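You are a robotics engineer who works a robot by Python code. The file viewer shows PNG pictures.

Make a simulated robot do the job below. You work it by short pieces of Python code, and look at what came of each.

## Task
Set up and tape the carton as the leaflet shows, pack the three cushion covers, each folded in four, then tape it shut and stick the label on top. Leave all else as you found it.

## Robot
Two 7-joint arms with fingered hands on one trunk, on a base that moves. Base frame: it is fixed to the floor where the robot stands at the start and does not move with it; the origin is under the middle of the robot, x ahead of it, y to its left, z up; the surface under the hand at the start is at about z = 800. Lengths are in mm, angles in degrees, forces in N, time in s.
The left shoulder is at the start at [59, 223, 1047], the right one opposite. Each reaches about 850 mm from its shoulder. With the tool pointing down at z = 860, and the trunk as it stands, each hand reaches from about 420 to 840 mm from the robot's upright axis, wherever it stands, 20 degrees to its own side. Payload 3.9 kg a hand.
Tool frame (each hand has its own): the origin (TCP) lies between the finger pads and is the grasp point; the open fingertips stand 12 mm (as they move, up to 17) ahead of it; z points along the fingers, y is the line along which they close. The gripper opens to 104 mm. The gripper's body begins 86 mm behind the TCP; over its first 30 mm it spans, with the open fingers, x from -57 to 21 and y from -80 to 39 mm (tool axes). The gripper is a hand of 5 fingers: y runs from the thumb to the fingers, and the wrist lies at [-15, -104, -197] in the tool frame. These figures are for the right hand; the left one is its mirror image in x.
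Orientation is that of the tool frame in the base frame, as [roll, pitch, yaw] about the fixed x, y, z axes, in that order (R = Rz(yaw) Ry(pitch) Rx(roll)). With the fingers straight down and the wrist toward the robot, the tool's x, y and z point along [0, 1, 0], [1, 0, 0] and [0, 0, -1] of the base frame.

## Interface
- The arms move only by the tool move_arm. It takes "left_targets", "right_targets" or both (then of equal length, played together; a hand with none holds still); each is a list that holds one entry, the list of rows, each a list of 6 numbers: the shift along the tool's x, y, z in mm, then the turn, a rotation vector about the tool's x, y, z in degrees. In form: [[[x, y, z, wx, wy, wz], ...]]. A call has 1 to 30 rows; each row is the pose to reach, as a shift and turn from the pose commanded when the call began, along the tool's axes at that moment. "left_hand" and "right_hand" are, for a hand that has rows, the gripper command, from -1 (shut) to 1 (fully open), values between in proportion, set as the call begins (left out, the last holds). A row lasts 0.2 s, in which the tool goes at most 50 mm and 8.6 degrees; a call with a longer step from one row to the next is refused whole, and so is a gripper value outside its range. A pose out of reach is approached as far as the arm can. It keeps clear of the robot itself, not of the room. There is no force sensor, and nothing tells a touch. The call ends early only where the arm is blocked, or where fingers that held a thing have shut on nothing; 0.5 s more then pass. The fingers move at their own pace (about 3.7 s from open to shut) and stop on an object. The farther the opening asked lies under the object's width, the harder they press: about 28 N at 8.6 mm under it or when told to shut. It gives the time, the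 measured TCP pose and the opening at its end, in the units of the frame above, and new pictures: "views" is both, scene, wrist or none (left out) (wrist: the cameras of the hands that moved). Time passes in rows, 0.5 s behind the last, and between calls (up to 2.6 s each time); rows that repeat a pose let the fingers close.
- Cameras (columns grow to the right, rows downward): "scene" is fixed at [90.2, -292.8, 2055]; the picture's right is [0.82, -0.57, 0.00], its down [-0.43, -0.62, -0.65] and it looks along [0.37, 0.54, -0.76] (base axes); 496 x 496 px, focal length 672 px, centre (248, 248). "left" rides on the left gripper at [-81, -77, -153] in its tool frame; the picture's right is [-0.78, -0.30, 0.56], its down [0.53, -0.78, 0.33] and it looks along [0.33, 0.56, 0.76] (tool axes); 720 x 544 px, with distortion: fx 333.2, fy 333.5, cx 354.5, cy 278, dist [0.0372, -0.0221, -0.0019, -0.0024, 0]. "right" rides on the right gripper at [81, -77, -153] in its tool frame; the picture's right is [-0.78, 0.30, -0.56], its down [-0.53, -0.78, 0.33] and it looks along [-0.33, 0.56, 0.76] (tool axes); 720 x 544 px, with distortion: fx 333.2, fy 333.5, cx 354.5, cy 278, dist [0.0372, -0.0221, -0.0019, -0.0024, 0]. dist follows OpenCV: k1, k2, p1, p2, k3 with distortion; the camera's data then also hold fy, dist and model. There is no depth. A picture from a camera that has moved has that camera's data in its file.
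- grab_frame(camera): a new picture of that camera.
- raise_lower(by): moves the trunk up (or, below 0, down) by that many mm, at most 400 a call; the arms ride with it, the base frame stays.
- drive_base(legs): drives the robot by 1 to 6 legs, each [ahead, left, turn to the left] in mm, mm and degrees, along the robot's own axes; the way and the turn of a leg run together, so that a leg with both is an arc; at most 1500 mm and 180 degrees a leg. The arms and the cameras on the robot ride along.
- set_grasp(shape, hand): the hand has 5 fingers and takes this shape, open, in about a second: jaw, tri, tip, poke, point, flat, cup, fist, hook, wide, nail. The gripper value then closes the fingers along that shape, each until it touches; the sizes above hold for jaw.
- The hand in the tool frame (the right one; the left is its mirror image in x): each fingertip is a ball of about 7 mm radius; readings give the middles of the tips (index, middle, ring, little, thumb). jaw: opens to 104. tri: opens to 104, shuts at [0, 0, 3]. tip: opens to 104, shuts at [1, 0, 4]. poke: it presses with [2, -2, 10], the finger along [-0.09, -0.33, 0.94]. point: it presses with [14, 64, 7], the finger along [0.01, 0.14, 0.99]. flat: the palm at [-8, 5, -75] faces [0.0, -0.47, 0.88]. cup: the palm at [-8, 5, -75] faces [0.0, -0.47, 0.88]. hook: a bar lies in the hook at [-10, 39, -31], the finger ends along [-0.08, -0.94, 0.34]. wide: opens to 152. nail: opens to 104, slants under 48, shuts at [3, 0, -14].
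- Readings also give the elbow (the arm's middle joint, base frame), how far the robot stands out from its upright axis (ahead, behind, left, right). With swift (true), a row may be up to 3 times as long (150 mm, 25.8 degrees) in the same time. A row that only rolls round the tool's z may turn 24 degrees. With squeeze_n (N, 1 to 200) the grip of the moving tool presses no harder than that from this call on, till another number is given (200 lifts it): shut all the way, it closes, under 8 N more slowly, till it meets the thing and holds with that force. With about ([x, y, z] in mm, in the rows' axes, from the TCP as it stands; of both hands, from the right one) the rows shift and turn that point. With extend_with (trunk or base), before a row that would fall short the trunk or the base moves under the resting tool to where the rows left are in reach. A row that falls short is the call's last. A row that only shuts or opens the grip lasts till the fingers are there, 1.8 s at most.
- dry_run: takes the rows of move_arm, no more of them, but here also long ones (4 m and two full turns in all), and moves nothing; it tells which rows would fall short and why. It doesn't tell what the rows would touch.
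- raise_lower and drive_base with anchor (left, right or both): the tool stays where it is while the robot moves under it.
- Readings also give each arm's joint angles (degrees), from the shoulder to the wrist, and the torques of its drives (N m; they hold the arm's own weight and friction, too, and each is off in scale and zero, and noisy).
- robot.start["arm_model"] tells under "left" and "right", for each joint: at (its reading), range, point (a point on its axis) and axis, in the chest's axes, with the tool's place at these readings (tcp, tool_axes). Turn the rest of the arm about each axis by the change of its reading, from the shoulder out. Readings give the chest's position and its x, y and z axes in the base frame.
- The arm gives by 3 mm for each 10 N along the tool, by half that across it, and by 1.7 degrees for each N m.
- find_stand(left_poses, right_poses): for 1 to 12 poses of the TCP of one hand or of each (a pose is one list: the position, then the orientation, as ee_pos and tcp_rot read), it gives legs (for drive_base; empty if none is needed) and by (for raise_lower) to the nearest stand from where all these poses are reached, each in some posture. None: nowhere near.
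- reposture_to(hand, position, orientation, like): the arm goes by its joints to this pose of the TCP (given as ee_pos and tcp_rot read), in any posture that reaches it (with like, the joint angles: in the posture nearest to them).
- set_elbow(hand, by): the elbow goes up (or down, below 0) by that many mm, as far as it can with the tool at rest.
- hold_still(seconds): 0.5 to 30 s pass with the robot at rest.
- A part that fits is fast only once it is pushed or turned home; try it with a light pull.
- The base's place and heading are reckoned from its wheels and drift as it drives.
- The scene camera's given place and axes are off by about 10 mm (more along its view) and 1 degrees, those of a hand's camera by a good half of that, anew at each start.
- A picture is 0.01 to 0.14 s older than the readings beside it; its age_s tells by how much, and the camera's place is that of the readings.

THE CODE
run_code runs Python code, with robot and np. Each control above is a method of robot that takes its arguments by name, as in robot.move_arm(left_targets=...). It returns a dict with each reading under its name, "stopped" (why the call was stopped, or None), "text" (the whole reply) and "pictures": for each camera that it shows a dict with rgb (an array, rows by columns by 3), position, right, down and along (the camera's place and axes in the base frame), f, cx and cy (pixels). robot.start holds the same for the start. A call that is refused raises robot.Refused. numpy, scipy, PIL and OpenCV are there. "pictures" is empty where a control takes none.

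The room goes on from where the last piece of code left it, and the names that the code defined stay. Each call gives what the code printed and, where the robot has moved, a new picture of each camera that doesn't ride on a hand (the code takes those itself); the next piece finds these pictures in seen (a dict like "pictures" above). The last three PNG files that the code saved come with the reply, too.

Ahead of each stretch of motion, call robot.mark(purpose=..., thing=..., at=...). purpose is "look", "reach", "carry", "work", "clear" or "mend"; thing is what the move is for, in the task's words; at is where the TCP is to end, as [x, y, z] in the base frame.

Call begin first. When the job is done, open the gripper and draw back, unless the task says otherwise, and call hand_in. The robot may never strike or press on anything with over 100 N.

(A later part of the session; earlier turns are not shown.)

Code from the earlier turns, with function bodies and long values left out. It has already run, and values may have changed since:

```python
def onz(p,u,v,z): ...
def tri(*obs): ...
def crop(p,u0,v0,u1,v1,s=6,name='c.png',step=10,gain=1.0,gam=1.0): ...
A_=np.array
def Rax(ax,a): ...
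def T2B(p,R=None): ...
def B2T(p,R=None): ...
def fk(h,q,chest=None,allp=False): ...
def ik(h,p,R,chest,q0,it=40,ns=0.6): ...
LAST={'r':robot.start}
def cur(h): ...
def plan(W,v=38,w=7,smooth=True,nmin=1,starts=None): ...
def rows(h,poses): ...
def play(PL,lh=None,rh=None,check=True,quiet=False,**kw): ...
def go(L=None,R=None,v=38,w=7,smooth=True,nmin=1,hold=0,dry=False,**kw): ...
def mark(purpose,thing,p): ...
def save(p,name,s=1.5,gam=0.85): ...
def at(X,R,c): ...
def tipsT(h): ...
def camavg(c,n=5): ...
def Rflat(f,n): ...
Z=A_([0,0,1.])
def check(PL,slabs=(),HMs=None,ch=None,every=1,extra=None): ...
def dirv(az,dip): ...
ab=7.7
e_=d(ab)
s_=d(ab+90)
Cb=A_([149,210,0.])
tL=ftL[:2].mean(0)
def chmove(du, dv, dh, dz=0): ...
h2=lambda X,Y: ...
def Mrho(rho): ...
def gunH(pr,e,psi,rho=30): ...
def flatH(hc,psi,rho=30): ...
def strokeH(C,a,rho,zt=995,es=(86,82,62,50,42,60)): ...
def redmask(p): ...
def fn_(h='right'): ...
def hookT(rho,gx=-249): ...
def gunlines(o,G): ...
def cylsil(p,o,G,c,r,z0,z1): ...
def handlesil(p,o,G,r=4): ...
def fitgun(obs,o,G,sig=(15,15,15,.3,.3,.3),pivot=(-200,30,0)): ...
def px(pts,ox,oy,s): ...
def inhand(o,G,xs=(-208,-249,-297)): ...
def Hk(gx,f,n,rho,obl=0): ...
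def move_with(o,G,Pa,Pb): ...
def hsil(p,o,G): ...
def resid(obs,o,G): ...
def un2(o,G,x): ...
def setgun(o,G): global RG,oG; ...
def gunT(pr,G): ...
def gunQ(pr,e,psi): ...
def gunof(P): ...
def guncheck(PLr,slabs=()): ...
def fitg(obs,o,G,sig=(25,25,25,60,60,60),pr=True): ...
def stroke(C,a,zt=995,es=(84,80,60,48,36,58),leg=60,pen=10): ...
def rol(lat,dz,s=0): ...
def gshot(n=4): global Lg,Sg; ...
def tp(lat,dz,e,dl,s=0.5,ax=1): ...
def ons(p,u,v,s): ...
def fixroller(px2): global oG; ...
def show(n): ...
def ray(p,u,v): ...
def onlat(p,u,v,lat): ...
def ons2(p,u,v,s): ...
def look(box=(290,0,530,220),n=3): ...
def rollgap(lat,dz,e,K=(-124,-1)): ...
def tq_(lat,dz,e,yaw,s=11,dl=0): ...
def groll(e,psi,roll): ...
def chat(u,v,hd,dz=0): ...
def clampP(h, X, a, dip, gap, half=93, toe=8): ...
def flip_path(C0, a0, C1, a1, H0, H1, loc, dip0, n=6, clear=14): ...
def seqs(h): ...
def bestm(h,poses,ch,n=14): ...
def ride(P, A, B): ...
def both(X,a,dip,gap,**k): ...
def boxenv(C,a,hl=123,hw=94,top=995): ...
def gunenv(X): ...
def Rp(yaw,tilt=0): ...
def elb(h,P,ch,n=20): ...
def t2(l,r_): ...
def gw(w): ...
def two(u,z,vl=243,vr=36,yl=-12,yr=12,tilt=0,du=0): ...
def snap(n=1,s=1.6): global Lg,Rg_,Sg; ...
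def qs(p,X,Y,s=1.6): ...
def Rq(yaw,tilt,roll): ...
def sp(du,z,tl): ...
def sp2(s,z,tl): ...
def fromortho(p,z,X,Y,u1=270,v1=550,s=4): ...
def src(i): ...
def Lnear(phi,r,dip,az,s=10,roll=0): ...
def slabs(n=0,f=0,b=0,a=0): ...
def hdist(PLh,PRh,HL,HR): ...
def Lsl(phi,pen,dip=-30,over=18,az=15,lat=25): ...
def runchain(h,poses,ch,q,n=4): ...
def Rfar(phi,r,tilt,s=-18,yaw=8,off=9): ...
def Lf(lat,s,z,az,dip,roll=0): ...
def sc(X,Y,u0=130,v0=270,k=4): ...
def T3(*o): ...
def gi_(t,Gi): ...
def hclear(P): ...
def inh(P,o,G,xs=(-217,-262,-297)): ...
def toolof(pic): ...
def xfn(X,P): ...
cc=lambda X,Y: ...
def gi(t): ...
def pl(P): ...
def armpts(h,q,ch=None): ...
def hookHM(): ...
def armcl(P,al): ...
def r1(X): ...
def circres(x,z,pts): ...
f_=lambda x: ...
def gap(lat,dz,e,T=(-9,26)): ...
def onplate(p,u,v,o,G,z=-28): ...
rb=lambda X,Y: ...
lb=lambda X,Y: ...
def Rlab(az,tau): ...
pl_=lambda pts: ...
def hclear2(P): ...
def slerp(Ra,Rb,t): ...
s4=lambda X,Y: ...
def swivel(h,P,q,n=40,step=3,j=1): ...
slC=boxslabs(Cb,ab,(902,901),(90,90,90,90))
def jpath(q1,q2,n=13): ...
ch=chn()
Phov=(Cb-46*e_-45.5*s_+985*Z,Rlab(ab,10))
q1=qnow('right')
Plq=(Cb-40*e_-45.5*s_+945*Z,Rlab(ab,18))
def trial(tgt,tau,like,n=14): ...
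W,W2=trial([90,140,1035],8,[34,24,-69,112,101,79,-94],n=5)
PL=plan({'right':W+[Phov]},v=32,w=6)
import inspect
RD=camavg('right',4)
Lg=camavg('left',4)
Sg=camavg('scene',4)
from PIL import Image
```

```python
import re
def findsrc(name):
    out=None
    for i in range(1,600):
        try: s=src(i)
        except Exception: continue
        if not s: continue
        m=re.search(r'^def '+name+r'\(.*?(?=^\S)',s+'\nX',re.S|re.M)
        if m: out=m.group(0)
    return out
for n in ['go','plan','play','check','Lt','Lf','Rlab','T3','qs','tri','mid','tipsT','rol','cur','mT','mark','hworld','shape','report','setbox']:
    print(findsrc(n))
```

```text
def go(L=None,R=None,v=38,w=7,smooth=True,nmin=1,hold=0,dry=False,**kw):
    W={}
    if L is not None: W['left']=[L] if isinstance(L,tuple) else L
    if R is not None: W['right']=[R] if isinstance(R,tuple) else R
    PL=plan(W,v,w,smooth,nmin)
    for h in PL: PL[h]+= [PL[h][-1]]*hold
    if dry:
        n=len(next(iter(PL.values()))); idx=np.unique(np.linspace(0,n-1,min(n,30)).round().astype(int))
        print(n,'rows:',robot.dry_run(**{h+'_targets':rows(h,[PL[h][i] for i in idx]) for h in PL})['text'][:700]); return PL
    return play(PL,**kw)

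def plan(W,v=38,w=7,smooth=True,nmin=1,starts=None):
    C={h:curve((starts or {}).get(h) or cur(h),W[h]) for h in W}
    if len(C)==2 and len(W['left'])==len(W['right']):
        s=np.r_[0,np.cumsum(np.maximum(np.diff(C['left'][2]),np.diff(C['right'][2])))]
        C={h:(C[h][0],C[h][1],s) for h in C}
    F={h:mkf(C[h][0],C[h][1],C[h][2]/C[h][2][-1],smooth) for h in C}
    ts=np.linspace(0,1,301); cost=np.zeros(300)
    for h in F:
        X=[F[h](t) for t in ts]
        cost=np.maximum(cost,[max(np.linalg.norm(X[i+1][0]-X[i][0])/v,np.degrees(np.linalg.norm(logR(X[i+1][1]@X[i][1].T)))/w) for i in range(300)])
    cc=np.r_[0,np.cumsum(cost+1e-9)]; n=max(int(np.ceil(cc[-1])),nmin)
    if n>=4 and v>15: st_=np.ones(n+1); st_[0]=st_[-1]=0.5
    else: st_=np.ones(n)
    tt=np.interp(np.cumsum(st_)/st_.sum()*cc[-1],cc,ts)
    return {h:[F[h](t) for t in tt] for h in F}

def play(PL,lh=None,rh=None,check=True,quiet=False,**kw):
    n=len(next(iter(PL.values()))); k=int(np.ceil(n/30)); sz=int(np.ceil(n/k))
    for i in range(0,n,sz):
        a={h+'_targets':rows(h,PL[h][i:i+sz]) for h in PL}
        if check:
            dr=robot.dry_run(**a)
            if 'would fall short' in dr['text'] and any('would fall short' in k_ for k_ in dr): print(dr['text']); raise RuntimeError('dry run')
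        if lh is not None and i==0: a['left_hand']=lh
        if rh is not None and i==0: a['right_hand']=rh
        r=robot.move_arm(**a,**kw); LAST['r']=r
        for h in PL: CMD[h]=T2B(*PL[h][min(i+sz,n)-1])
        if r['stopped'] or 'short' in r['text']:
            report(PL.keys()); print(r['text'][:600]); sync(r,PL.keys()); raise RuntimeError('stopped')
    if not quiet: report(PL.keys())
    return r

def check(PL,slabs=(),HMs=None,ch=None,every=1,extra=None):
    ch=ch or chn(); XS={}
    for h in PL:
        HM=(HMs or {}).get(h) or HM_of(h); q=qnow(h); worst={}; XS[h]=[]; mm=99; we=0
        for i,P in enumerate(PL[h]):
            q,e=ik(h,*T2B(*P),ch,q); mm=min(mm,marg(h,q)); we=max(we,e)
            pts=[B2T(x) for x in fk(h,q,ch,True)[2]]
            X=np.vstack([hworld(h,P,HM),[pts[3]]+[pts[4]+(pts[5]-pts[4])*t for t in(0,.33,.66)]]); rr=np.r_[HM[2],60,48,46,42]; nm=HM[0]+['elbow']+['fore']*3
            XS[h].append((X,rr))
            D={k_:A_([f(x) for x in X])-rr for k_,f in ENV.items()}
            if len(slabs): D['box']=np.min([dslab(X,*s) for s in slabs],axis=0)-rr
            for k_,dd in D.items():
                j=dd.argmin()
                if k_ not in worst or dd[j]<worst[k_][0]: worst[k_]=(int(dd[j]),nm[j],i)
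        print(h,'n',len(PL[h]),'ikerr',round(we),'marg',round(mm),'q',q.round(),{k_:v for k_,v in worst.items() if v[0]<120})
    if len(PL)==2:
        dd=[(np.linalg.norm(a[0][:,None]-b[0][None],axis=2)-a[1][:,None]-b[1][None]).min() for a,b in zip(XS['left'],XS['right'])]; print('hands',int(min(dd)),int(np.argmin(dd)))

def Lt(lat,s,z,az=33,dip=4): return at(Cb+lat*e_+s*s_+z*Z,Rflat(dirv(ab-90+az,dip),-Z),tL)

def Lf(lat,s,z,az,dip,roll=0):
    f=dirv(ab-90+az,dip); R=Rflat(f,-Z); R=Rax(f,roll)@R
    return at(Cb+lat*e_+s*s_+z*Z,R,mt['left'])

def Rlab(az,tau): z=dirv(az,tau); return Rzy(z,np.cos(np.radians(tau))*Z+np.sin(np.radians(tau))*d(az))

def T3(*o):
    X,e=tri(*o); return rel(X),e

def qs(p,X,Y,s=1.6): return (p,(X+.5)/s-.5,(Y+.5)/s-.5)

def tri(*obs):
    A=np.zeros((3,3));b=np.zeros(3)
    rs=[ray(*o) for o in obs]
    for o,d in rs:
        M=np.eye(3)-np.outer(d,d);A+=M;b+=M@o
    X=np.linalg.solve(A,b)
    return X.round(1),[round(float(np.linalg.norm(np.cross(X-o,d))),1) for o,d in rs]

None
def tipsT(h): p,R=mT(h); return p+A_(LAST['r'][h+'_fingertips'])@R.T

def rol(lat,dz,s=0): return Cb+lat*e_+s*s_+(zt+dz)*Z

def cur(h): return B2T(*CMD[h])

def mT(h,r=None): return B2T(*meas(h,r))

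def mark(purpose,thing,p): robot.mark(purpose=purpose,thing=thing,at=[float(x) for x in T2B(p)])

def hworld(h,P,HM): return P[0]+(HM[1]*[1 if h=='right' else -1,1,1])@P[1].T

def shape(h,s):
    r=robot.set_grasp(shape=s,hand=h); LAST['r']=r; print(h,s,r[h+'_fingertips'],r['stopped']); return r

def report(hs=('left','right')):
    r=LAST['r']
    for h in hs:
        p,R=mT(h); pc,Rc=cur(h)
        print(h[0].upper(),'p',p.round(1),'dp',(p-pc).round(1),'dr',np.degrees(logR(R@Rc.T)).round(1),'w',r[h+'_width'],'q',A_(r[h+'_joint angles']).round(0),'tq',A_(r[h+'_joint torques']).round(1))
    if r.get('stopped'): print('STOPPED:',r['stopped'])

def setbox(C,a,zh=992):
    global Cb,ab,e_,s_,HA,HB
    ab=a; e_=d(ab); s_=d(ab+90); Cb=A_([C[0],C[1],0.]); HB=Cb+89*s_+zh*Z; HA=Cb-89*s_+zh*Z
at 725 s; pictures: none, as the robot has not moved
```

```python
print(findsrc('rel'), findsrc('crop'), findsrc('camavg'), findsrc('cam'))
crop(Sg,155,290,325,455,6,'c1.png',10)
crop(RD,190,300,390,450,5,'c2.png',10)
crop(Lg,300,0,460,210,5,'c3.png',10)
```

```text
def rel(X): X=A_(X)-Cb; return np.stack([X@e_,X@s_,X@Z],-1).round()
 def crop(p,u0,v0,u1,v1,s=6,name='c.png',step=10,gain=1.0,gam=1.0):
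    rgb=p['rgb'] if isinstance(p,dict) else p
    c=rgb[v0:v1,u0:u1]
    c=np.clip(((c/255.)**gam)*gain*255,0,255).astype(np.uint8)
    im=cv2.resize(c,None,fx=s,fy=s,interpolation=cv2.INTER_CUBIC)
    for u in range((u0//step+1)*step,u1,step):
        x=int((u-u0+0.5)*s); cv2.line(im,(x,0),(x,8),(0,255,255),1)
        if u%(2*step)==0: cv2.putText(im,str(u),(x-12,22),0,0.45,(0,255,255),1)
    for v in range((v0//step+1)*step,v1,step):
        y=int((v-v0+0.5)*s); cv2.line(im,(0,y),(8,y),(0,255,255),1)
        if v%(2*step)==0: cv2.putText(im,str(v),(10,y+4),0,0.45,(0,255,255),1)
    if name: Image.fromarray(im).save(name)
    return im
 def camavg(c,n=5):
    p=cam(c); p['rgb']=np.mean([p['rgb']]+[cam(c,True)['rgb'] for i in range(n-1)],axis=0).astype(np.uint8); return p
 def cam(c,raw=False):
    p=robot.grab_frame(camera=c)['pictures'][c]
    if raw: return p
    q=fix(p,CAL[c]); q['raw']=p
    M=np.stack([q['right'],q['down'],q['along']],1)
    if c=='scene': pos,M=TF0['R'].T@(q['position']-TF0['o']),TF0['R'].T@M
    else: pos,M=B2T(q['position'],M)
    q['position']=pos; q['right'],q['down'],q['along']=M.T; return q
at 725 s; pictures: c1.png, c2.png, c3.png
```

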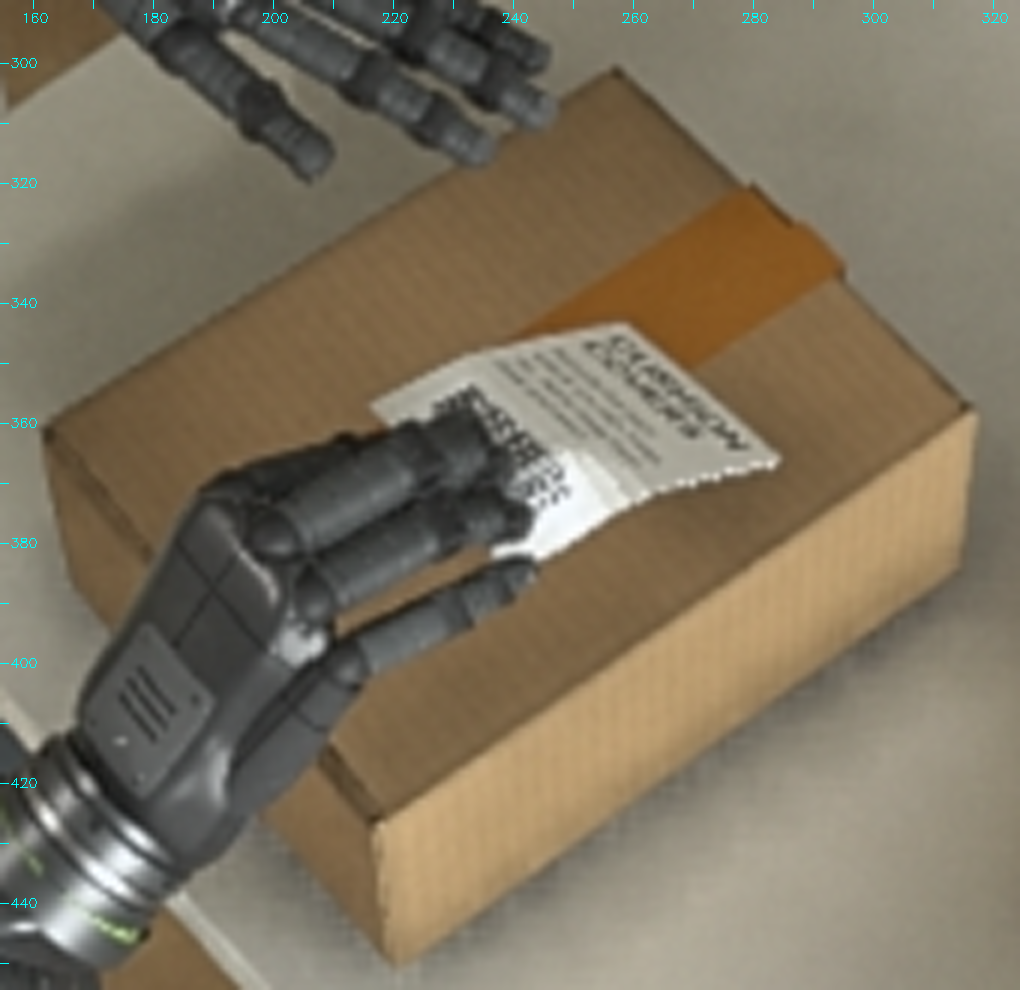

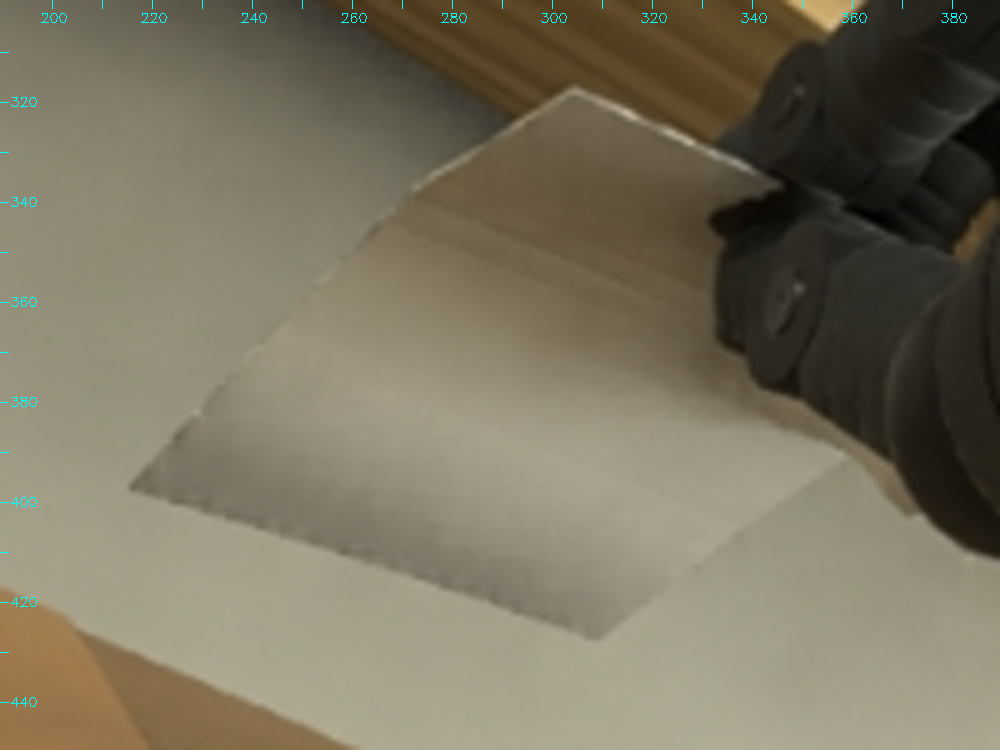

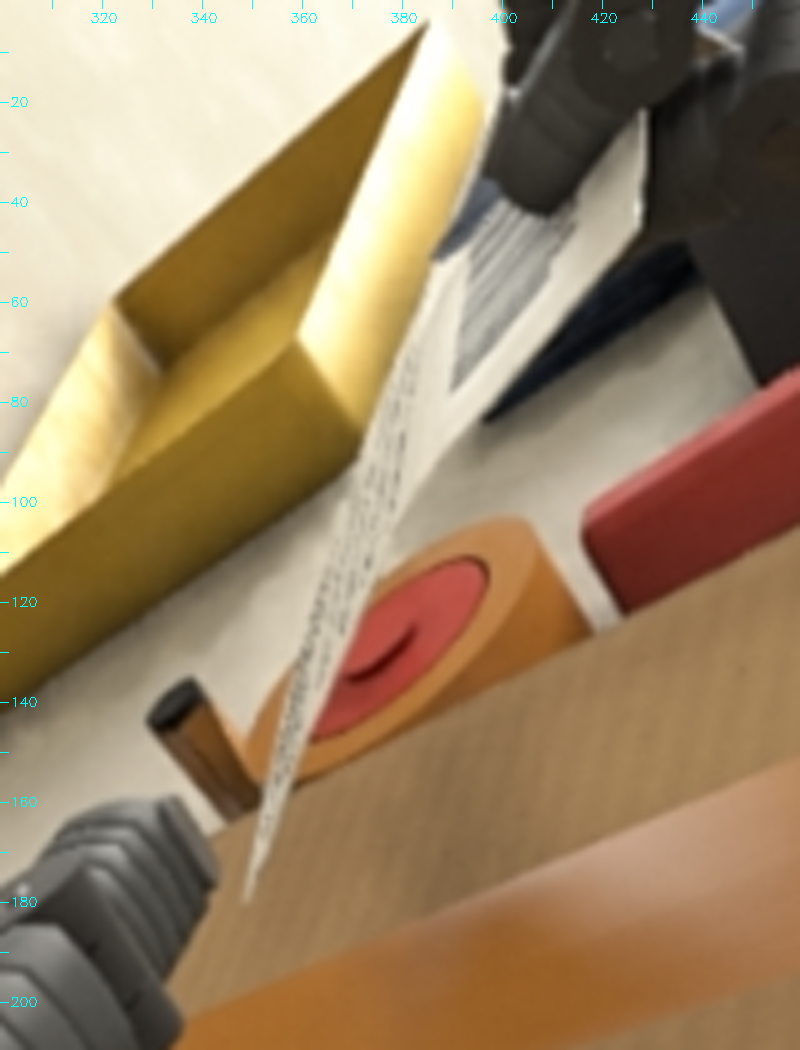

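```python
def relf(X): X=A_(X)-Cb; return np.stack([X@e_,X@s_,X@Z],-1).round(1)
def TT(*o):
    X,e=tri(*o); return relf(X),e
FLo=[(Sg,259.0,343.2),(RD,214.9,397.1),(Lg,348.7,180.3)]
FRo=[(Sg,284.7,366.2),(RD,309.1,427.7)]
NLo=[(Sg,216,357),(RD,304.3,316.9),(Lg,427.9,45.9)]
for n,o in(('FL',FLo),('FR',FRo),('NL',NLo)):
    print(n,TT(*o))
    if len(o)==3:
        print('   SR',TT(o[0],o[1]),'SL',TT(o[0],o[2]),'RL',TT(o[1],o[2]))
for n,(u,v) in dict(FL=(257.5,300.5),FR=(317.5,357.8),NR=(218.7,427),NL=(161.7,361.2),tapeFL=(279.5,320),tapeFR=(295,334.7),t1=(241,344.7),t2=(270.5,350.5)).items():
    print(n,relf(onz(Sg,u,v,907)))
print(relf(cur('right')[0]), relf(tipsT('right')) if 'right_fingertips' in LAST['r'] else None)
print(relf(tipsT('left')))
```

```text
FL (array([ 43.6,  -7.9, 931.8]), [0.4, 0.5, 0.5])
   SR (array([ 43.2,  -8.1, 932.1]), [0.3, 0.3]) SL (array([ 43.7,  -7.9, 931.3]), [0.3, 0.3]) RL (array([ 43.7,  -7.7, 931.9]), [0.4, 0.4])
FR (array([ 47. , -82.9, 939.6]), [0.5, 0.5])
NL (array([-56.9,  -8.5, 981.8]), [0.7, 1.0, 1.2])
   SR (array([-57.7,  -9. , 982.5]), [0.4, 0.4]) SL (array([-56.6,  -8.3, 980.9]), [0.6, 0.6]) RL (array([-56.4,  -8.5, 982.1]), [1.0, 1.0])
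FL [116.4  90.7 907. ]
FR [122.7 -93.6 907. ]
NR [-117.   -92.9  907. ]
NL [-123.8   90.5  907. ]
tapeFL [121.2  23.  907. ]
tapeFR [122.9 -24.5 907. ]
t1 [ 22.5  24.2 907. ]
t2 [ 60.5 -23.1 907. ]
[-46.  -45.5 985. ] [[-42.1 -36.6 986.9]
 [-42.4 -54.7 989.8]
 [-46.9 -71.3 984.5]
 [-57.6 -86.4 988.9]
 [-43.7 -44.4 977.8]]
[[ 31.8  52.6 973.9]
 [ 58.   52.8 972.2]
 [ 70.8  72.5 969.3]
 [ 80.1 103.3 978.7]
 [-14.3  78.  983.8]]
at 725 s; pictures: none, as the robot has not moved
```

```python
tl=A_(LAST['r']['left_fingertips'])
def Lr(lat,s,z,az=28,dip=10,roll=0):
    f=dirv(ab-90+az,dip); R=Rax(f,roll)@Rflat(f,-Z)
    return at(Cb+lat*e_+s*s_+z*Z,R,tL)
for roll in(-6,0,6):
    P=Lr(37,-46,915,28,10,roll); print(roll,relf(P[0]+tl@P[1].T).tolist())
def PR(lat,z,tau,s=-45.5): return (Cb+lat*e_+s*s_+z*Z,Rlab(ab,tau))
W={'right':[PR(-35,963,11),PR(-37.5,947,17)],'left':[Lr(42,5,965,28,10,-3),Lr(38,-46,945,28,10,-6)]}
PL=plan(W,14,4); check(PL,slC)
W2={'left':[Lr(37,-46,908,28,10,-6)],'right':[PR(-37.5,946,17)]}
P2=plan(W2,10,4,starts={h:PL[h][-1] for h in PL}); check(P2,slC)
```

```text
-6 [[23.5, -45.8, 916.3], [49.4, -45.2, 912.3], [61.5, -25.4, 907.4], [70.9, 6.0, 914.5], [-22.1, -20.8, 929.1]]
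0 [[23.5, -45.6, 915.1], [49.6, -45.3, 913.5], [62.4, -25.6, 910.7], [71.6, 5.2, 920.1], [-22.7, -20.3, 924.9]]
6 [[23.5, -45.3, 913.9], [49.7, -45.5, 914.6], [63.0, -25.9, 914.0], [71.8, 4.2, 925.8], [-23.0, -19.6, 920.7]]
right n 8 ikerr 0 marg 21 q [ 21.  -2. -55.  85.  86.  64. -89.] {'table': (87, 'wrist', 3), 'box': (-1, 'thumb', 7)}
left n 8 ikerr 0 marg 48 q [ 62.  32. -61.  66. 109. -56. -55.] {'fan': (110, 'wrist', 0), 'box': (22, 'fing', 7)}
hands 4 7
left n 4 ikerr 0 marg 52 q [ 60.  31. -63.  63. 111. -54. -60.] {'table': (91, 'fing', 3), 'box': (-7, 'fing', 3)}
right n 4 ikerr 0 marg 21 q [ 21.  -2. -54.  85.  86.  63. -88.] {'table': (97, 'neck', 2), 'box': (-2, 'thumb', 3)}
hands 1 0
at 725 s; pictures: none, as the robot has not moved
```

```python
for az,dip,roll in((15,22,12),(12,25,14),(8,25,14)):
    P=Lr(39,-34,915,az,dip,roll); print(az,dip,roll,relf(P[0]+tl@P[1].T).tolist())
    W={'right':[PR(-35,963,11),PR(-37.5,948,18)],'left':[Lr(42,10,965,(az+28)/2,(dip+10)/2,roll/2),Lr(39,-32,945,az,dip,roll)]}
    PL=plan(W,14,4); check(PL,slC)
    W2={'left':[Lr(39,-34,908,az,dip,roll)],'right':[PR(-37.5,947,18)]}
    P2=plan(W2,10,4,starts={h:PL[h][-1] for h in PL}); check(P2,slC)
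print(slC)
```

```text
15 22 12 [[26.2, -29.7, 914.3], [51.4, -36.6, 914.6], [69.2, -21.4, 918.3], [84.7, 2.1, 936.6], [-12.7, 4.7, 927.4]]
right n 6 ikerr 0 marg 21 q [ 21.  -2. -54.  86.  87.  63. -90.] {'table': (88, 'wrist', 2), 'box': (0, 'thumb', 5)}
left n 6 ikerr 0 marg 48 q [ 72.  26. -65.  53. 104. -67. -77.] {'fan': (109, 'wrist', 0), 'box': (26, 'fing', 5)}
hands 32 5
left n 4 ikerr 0 marg 48 q [ 70.  25. -67.  50. 105. -65. -81.] {'table': (95, 'fing', 3), 'box': (-7, 'fing', 3)}
right n 4 ikerr 0 marg 20 q [ 21.  -2. -54.  86.  87.  63. -90.] {'table': (101, 'neck', 1), 'box': (0, 'thumb', 3)}
hands 31 0
12 25 14 [[26.5, -28.8, 914.3], [51.2, -37.4, 914.7], [69.9, -23.7, 919.6], [86.5, -2.4, 939.5], [-10.3, 7.3, 928.8]]
right n 8 ikerr 0 marg 21 q [ 21.  -2. -54.  86.  88.  63. -90.] {'table': (88, 'wrist', 3), 'box': (0, 'thumb', 7)}
left n 8 ikerr 0 marg 44 q [ 75.  24. -66.  50. 103. -71. -82.] {'fan': (106, 'wrist', 0), 'box': (26, 'fing', 7)}
hands 36 7
left n 4 ikerr 0 marg 45 q [ 72.  23. -68.  47. 104. -68. -85.] {'table': (95, 'fing', 3), 'box': (-7, 'fing', 3)}
right n 4 ikerr 0 marg 20 q [ 21.  -2. -54.  86.  87.  63. -90.] {'table': (101, 'neck', 1), 'box': (0, 'thumb', 3)}
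hands 35 0
8 25 14 [[26.9, -28.0, 914.3], [51.0, -38.3, 914.7], [70.6, -25.9, 919.6], [88.6, -5.7, 939.5], [-7.3, 10.6, 928.8]]
right n 8 ikerr 0 marg 21 q [ 21.  -2. -54.  86.  88.  63. -90.] {'table': (88, 'wrist', 3), 'box': (0, 'thumb', 7)}
left n 8 ikerr 0 marg 39 q [ 76.  20. -65.  41. 104. -75. -89.] {'fan': (104, 'wrist', 0), 'box': (26, 'fing', 7)}
hands 41 7
left n 4 ikerr 0 marg 36 q [ 74.  19. -67.  38. 105. -72. -93.] {'table': (95, 'fing', 3), 'box': (-7, 'fing', 3)}
right n 4 ikerr 0 marg 20 q [ 21.  -2. -54.  86.  87.  63. -90.] {'table': (101, 'neck', 1), 'box': (0, 'thumb', 3)}
hands 40 0
[(array([ 41.85, 310.53, 800.5 ]), array([ 0.08,  1.  , -0.  ]), array([0., 0., 1.]), 88, 100.5), (array([ 41.85, 310.53, 901.  ]), array([ 0.08,  1.  , -0.  ]), array([ 1.  , -0.08,  0.  ]), 88, 88), (array([279.15, 292.27, 800.5 ]), array([ 0.08,  1.  , -0.  ]), array([0., 0., 1.]), 88, 100.5), (array([279.15, 292.27, 901.  ]), array([ 0.08,  1.  , -0.  ]), array([-1.  ,  0.08,  0.  ]), 88, 88), (array([167.33, 390.14, 800.5 ]), array([ 1.  , -0.08,  0.  ]), array([0., 0., 1.]), 119, 104.5), (array([167.33, 390.14, 905.  ]), array([ 1.  , -0.08,  0.  ]), array([-0.08, -1.  ,  0.  ]), 119, 88), (array([153.67, 212.66, 800.5 ]), array([ 1.  , -0.08,  0.  ]), array([0., 0., 1.]), 119, 104.5), (array([153.67, 212.66, 905.  ]), array([ 1.  , -0.08,  0.  ]), array([0.08, 1.  , 0.  ]), 119, 88)]
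at 725 s; pictures: none, as the robot has not moved
```

```python
az,dip,roll=12,25,14
W={'right':[PR(-35,964,14),PR(-37.5,949,24)],'left':[Lr(42,10,967,20,17,7),Lr(40,-32,945,az,dip,roll)]}
PL=plan(W,14,4); check(PL,slC)
mark('carry','label',W['right'][-1][0])
play(PL)
RD=camavg('right',3); Lg=camavg('left',3); Sg=camavg('scene',3)
Image.fromarray(RD['rgb']).resize((1152,870),Image.LANCZOS).save('r.png')
Image.fromarray(Lg['rgb']).resize((1152,870),Image.LANCZOS).save('l.png')
crop(Sg,155,290,325,455,6,'c1.png',10)
print(relf(tipsT('left')),relf(tipsT('right')))
```

```text
right n 8 ikerr 0 marg 20 q [ 20.  -3. -52.  90.  95.  61. -98.] {'table': (98, 'wrist', 2), 'box': (8, 'thumb', 5)}
left n 8 ikerr 0 marg 44 q [ 75.  24. -66.  49. 103. -71. -82.] {'fan': (106, 'wrist', 0), 'box': (26, 'fing', 7)}
hands 36 7
R p [119.1 260.2 948.5] dp [-0.5  1.3 -0.5] dr [-0.2 -0.3 -0. ] w 0.0 q [ 22.  -2. -54.  90.  97.  64. -98.] tq [ 9.  -4.3  1.4  6.5 -0.6  0.  -0.1]
L p [201.1 368.1 919.1] dp [ 0.2  1.2 -0.4] dr [-0.3  0.1 -0.1] w 0.0 q [ 76.  24. -70.  49. 106. -69. -82.] tq [18.7  1.2  5.8  2.3  0.6  0.4  0. ]
[[ 27.6 -25.5 944.3]
 [ 52.3 -34.1 944.7]
 [ 71.  -20.4 949.5]
 [ 87.6   1.  969.3]
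 [ -9.2  10.7 958.6]] [[-33.2 -38.8 950.4]
 [-34.4 -55.3 952.3]
 [-38.9 -71.5 948.7]
 [-48.3 -86.5 955.6]
 [-37.4 -44.6 941.4]]
at 728 s; pictures: scene, r.png, l.png, c1.png
```

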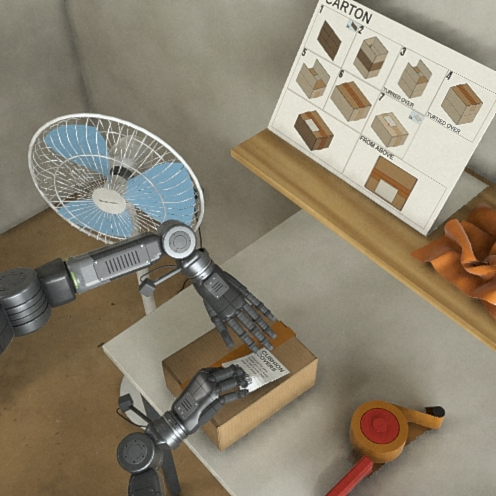

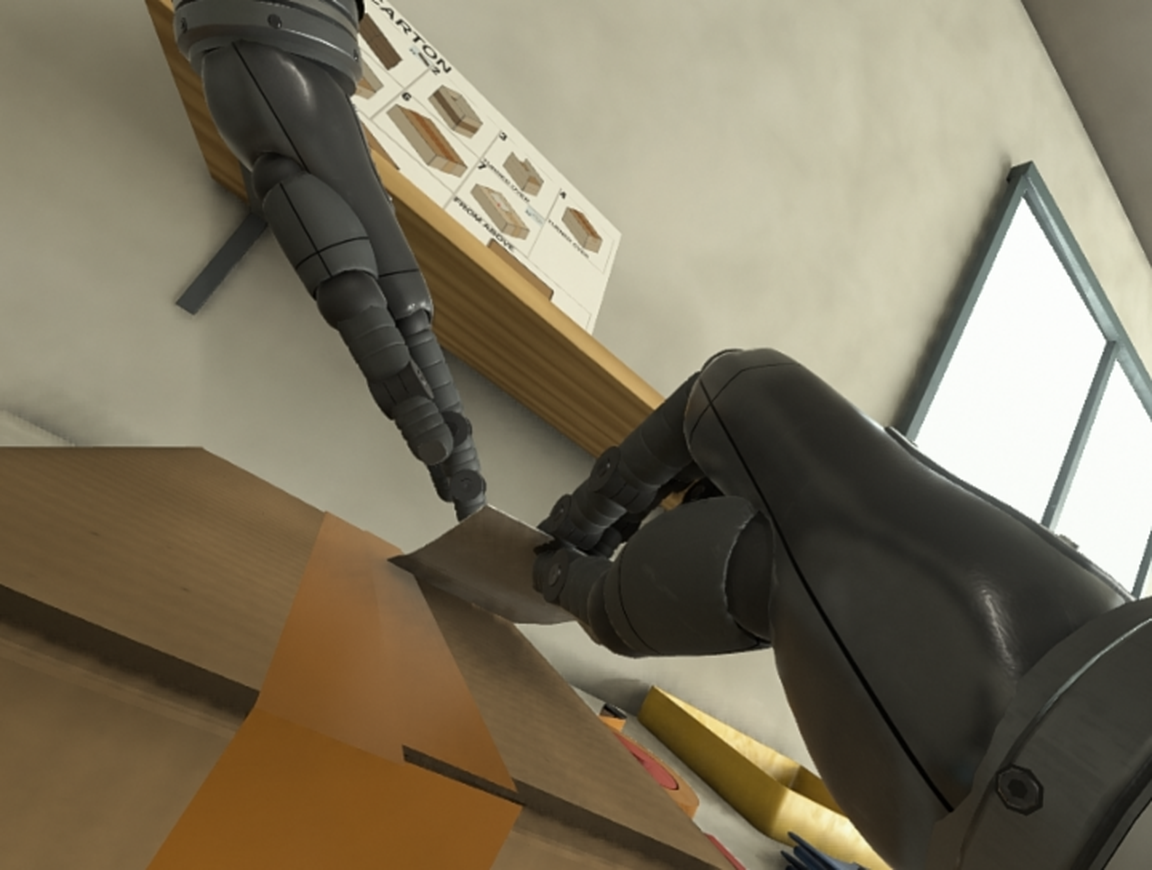

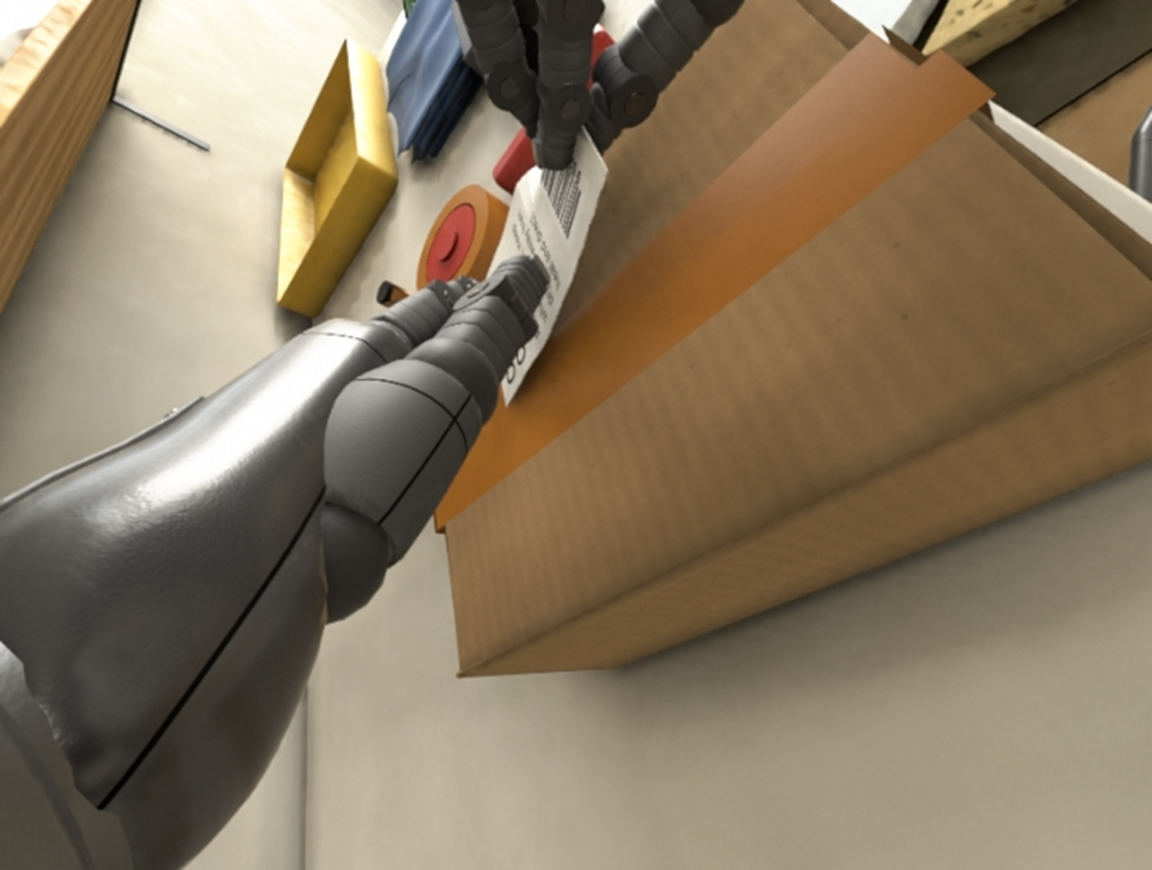

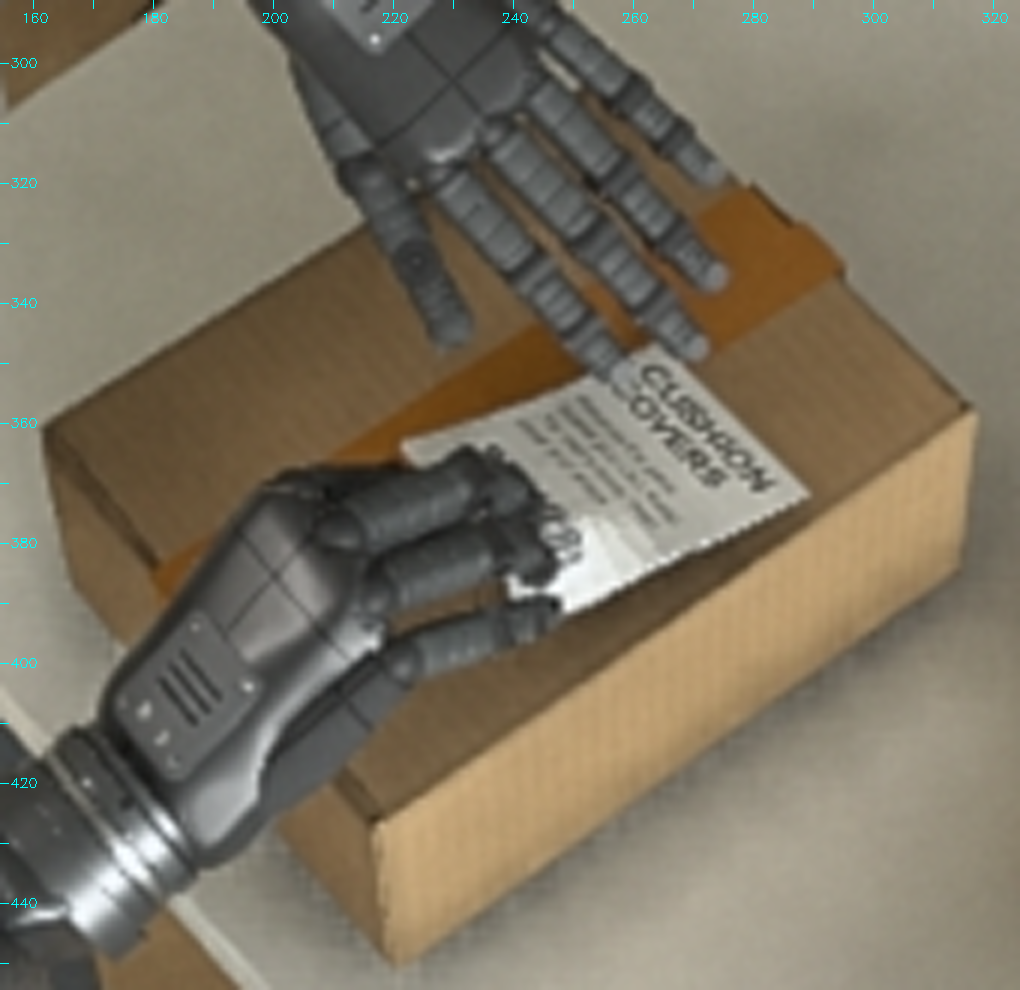

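```python
def cs(p,X,Y,u0=155,v0=290,s=6): return (p,u0+X/s-.5,v0+Y/s-.5)
print('FL',TT(qs(RD,389,560),qs(Lg,506,406)), relf(onz(*qs(Lg,506,406),908)))
print('FR',relf(onz(*cs(Sg,811,494),908)),relf(onz(*cs(Sg,811,494),905)))
print('far edge',relf(onz(*cs(Sg,660,345),908)))
print('NL',TT(qs(RD,488,505),qs(Lg,607,170),cs(Sg,400,440)))
print('side top edge',relf(onz(*cs(Sg,811,525),905)))
```

```text
FL (array([ 58.6,  -9.9, 907.8]), [0.9, 0.9]) [ 57.7  -8.3 908. ]
FR [ 58.9 -84.6 908. ] [ 60.1 -83.2 905. ]
far edge [ 55.8  -9.8 908. ]
NL (array([-47. ,  -8.5, 949.8]), [0.9, 0.7, 0.5])
side top edge [ 52.8 -92.  905. ]
at 728 s; pictures: none, as the robot has not moved
```

```python
PLp=Lr(38.5,-36,907,az,dip,roll)
mark('work','label',PLp[0])
go(L=[Lr(39,-35,922,az,dip,roll),PLp],R=[PR(-37,948,24),PR(-36.5,947,24)],v=10,w=4,hold=1)
RD=camavg('right',3); Lg=camavg('left',3); Sg=camavg('scene',3)
Image.fromarray(RD['rgb']).resize((1152,870),Image.LANCZOS).save('r.png')
Image.fromarray(Lg['rgb']).resize((1152,870),Image.LANCZOS).save('l.png')
crop(Sg,155,290,325,455,6,'c1.png',10)
print(relf(tipsT('left')),relf(tipsT('right')))
```

```text
L p [198.9 363.9 883. ] dp [-0.2  0.8  1.5] dr [-0.8  0.   0. ] w 96.0 q [ 72.  23. -69.  47. 106. -67. -85.] tq [16.3  0.2  4.4  2.4  0.4  0.1 -0.1]
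R p [120.3 260.2 947.2] dp [-0.3  1.4  0.2] dr [-0.2 -0.3 -0. ] w 0.0 q [ 22.  -2. -54.  89.  96.  64. -97.] tq [ 8.3 -5.1  1.8  6.5 -0.6 -0.  -0.1]
[[ 26.3 -31.3 911.8]
 [ 49.  -39.2 912.6]
 [ 69.2 -24.4 914.4]
 [ 85.7  -2.8 934. ]
 [-11.1   6.6 923.1]] [[-32.9 -38.4 948.6]
 [-32.3 -54.9 951.7]
 [-37.7 -71.3 947.4]
 [-47.1 -86.4 954.3]
 [-36.2 -44.5 940.1]]
at 729 s; pictures: scene, r.png, l.png, c1.png
```

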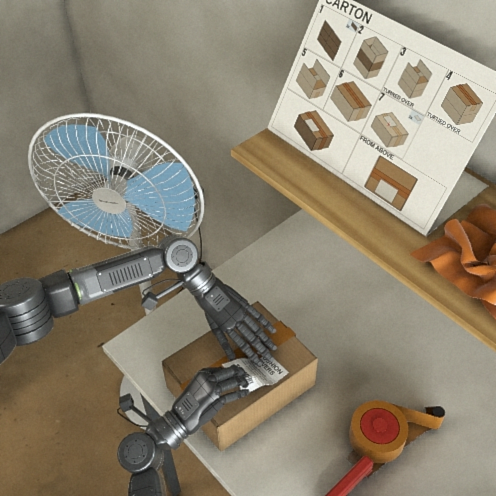

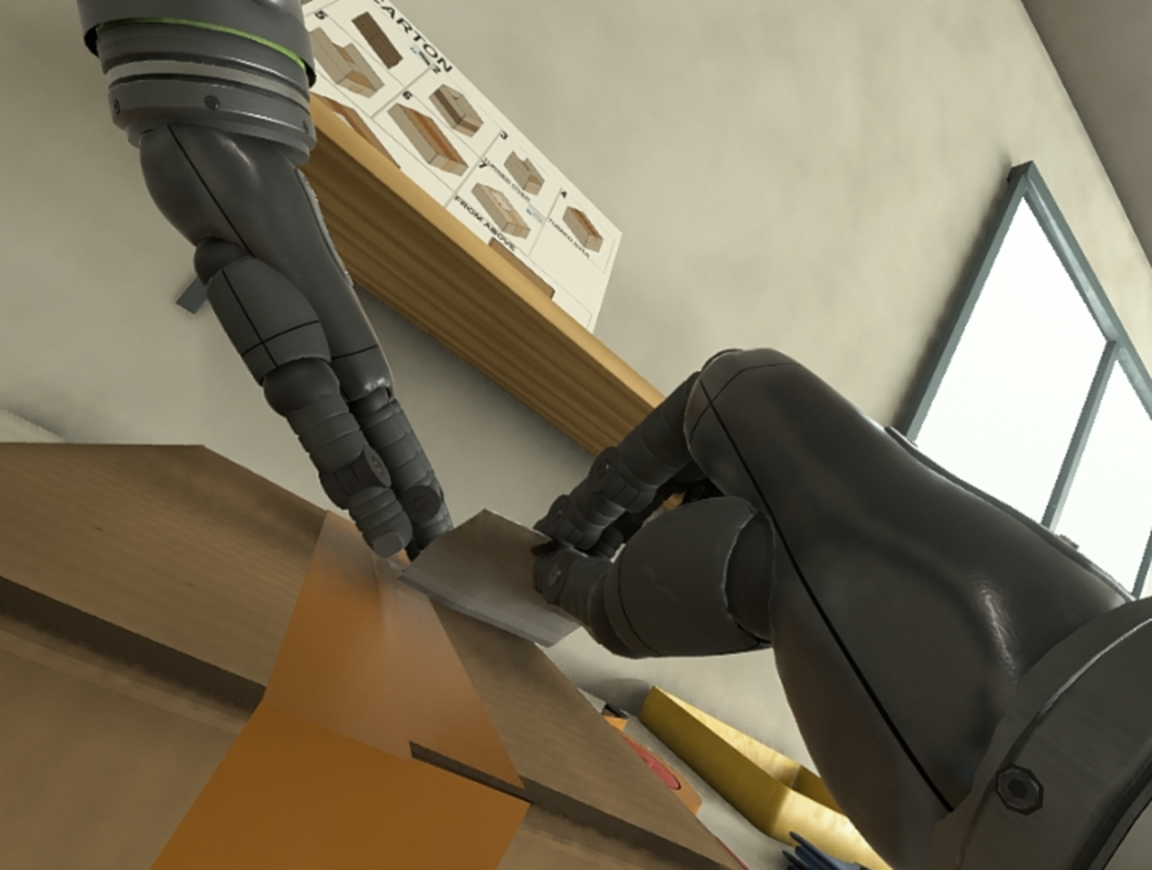

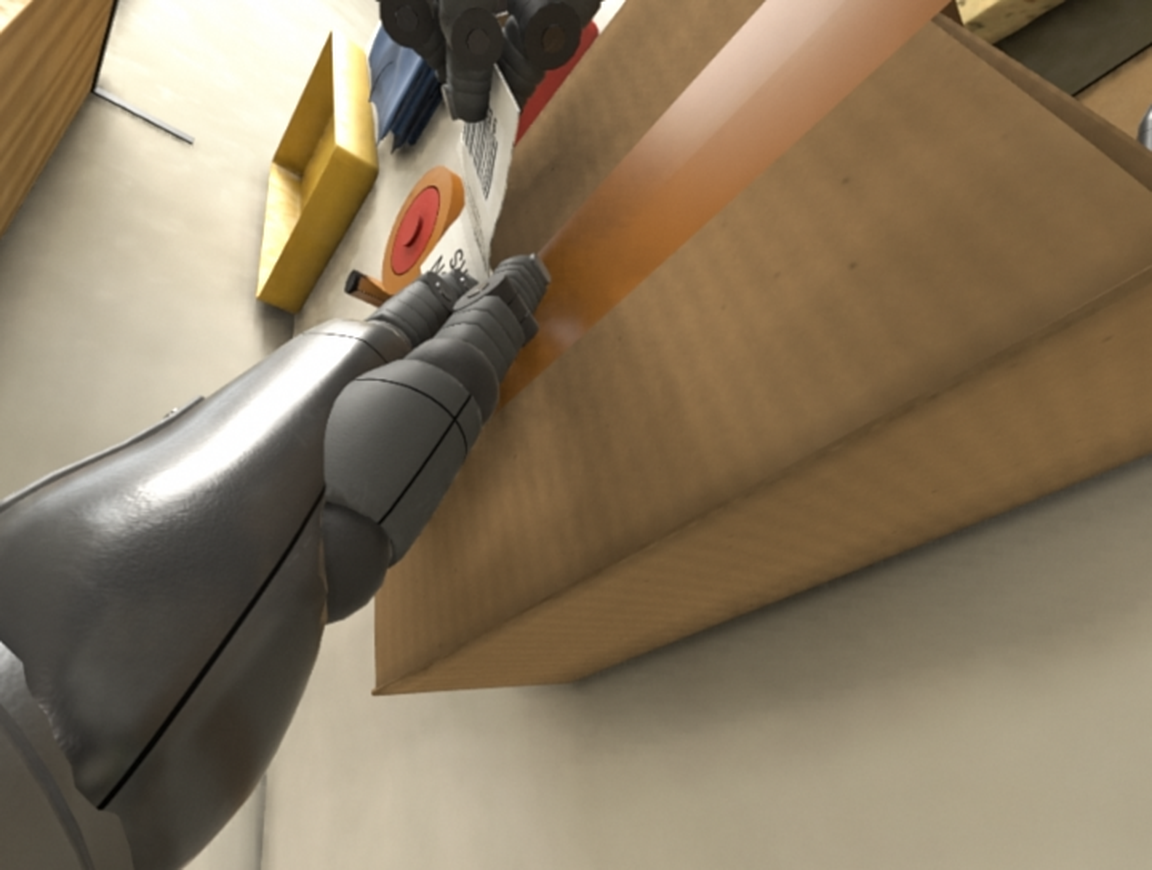

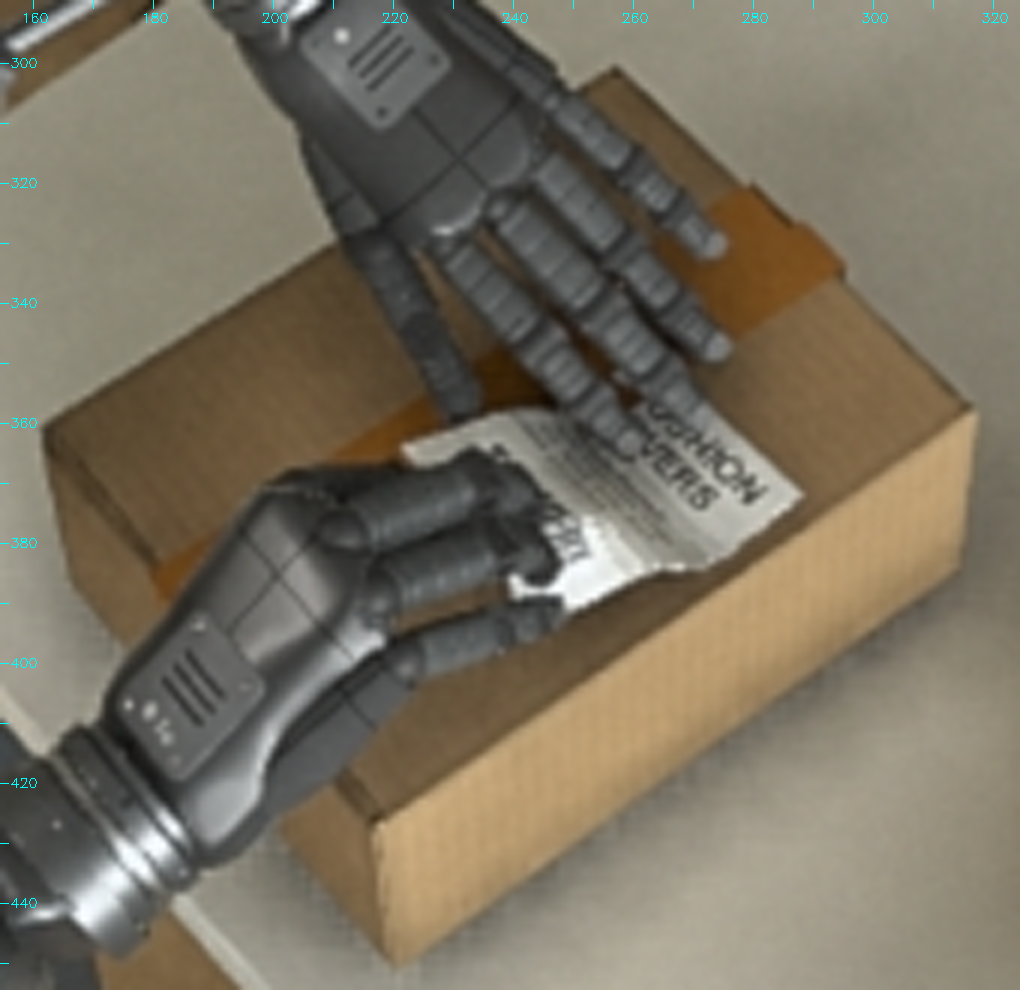

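```python
Pw=PR(-80,956,28)
PL=plan({'right':[PR(-52,948,25),Pw]},9,4); PL['right']=[cur('right')]*3+PL['right']
check(PL,slC)
mark('clear','label',Pw[0])
play(PL,rh=-0.68,squeeze_n=200)
RD=camavg('right',3); Lg=camavg('left',3); Sg=camavg('scene',3)
Image.fromarray(RD['rgb']).resize((1152,870),Image.LANCZOS).save('r.png')
Image.fromarray(Lg['rgb']).resize((1152,870),Image.LANCZOS).save('l.png')
crop(Sg,155,290,325,455,6,'c1.png',10)
print(relf(tipsT('left')),relf(tipsT('right')))
```

```text
right n 8 ikerr 0 marg 21 q [  18.   -2.  -57.   98.  100.   68. -106.] {'table': (112, 'thumb', 0), 'box': (6, 'thumb', 0)}
R p [ 76.9 263.4 955.8] dp [-0.3  1.2 -0.2] dr [-0.3  0.1  0.3] w 17.3 q [  20.   -1.  -59.   99.  102.   70. -106.] tq [ 7.9 -4.5  1.2  5.5 -0.6 -0.3  0. ]
[[ 24.  -33.2 910.3]
 [ 48.1 -39.9 911.8]
 [ 68.1 -25.5 915. ]
 [ 84.8  -4.  934.6]
 [-12.    5.8 923.7]] [[-69.9 -37.4 967.7]
 [-69.2 -55.1 967.5]
 [-73.2 -71.6 969.8]
 [-82.4 -86.7 977.8]
 [-86.8 -45.2 938.8]]
at 732 s; pictures: scene, r.png, l.png, c1.png
```

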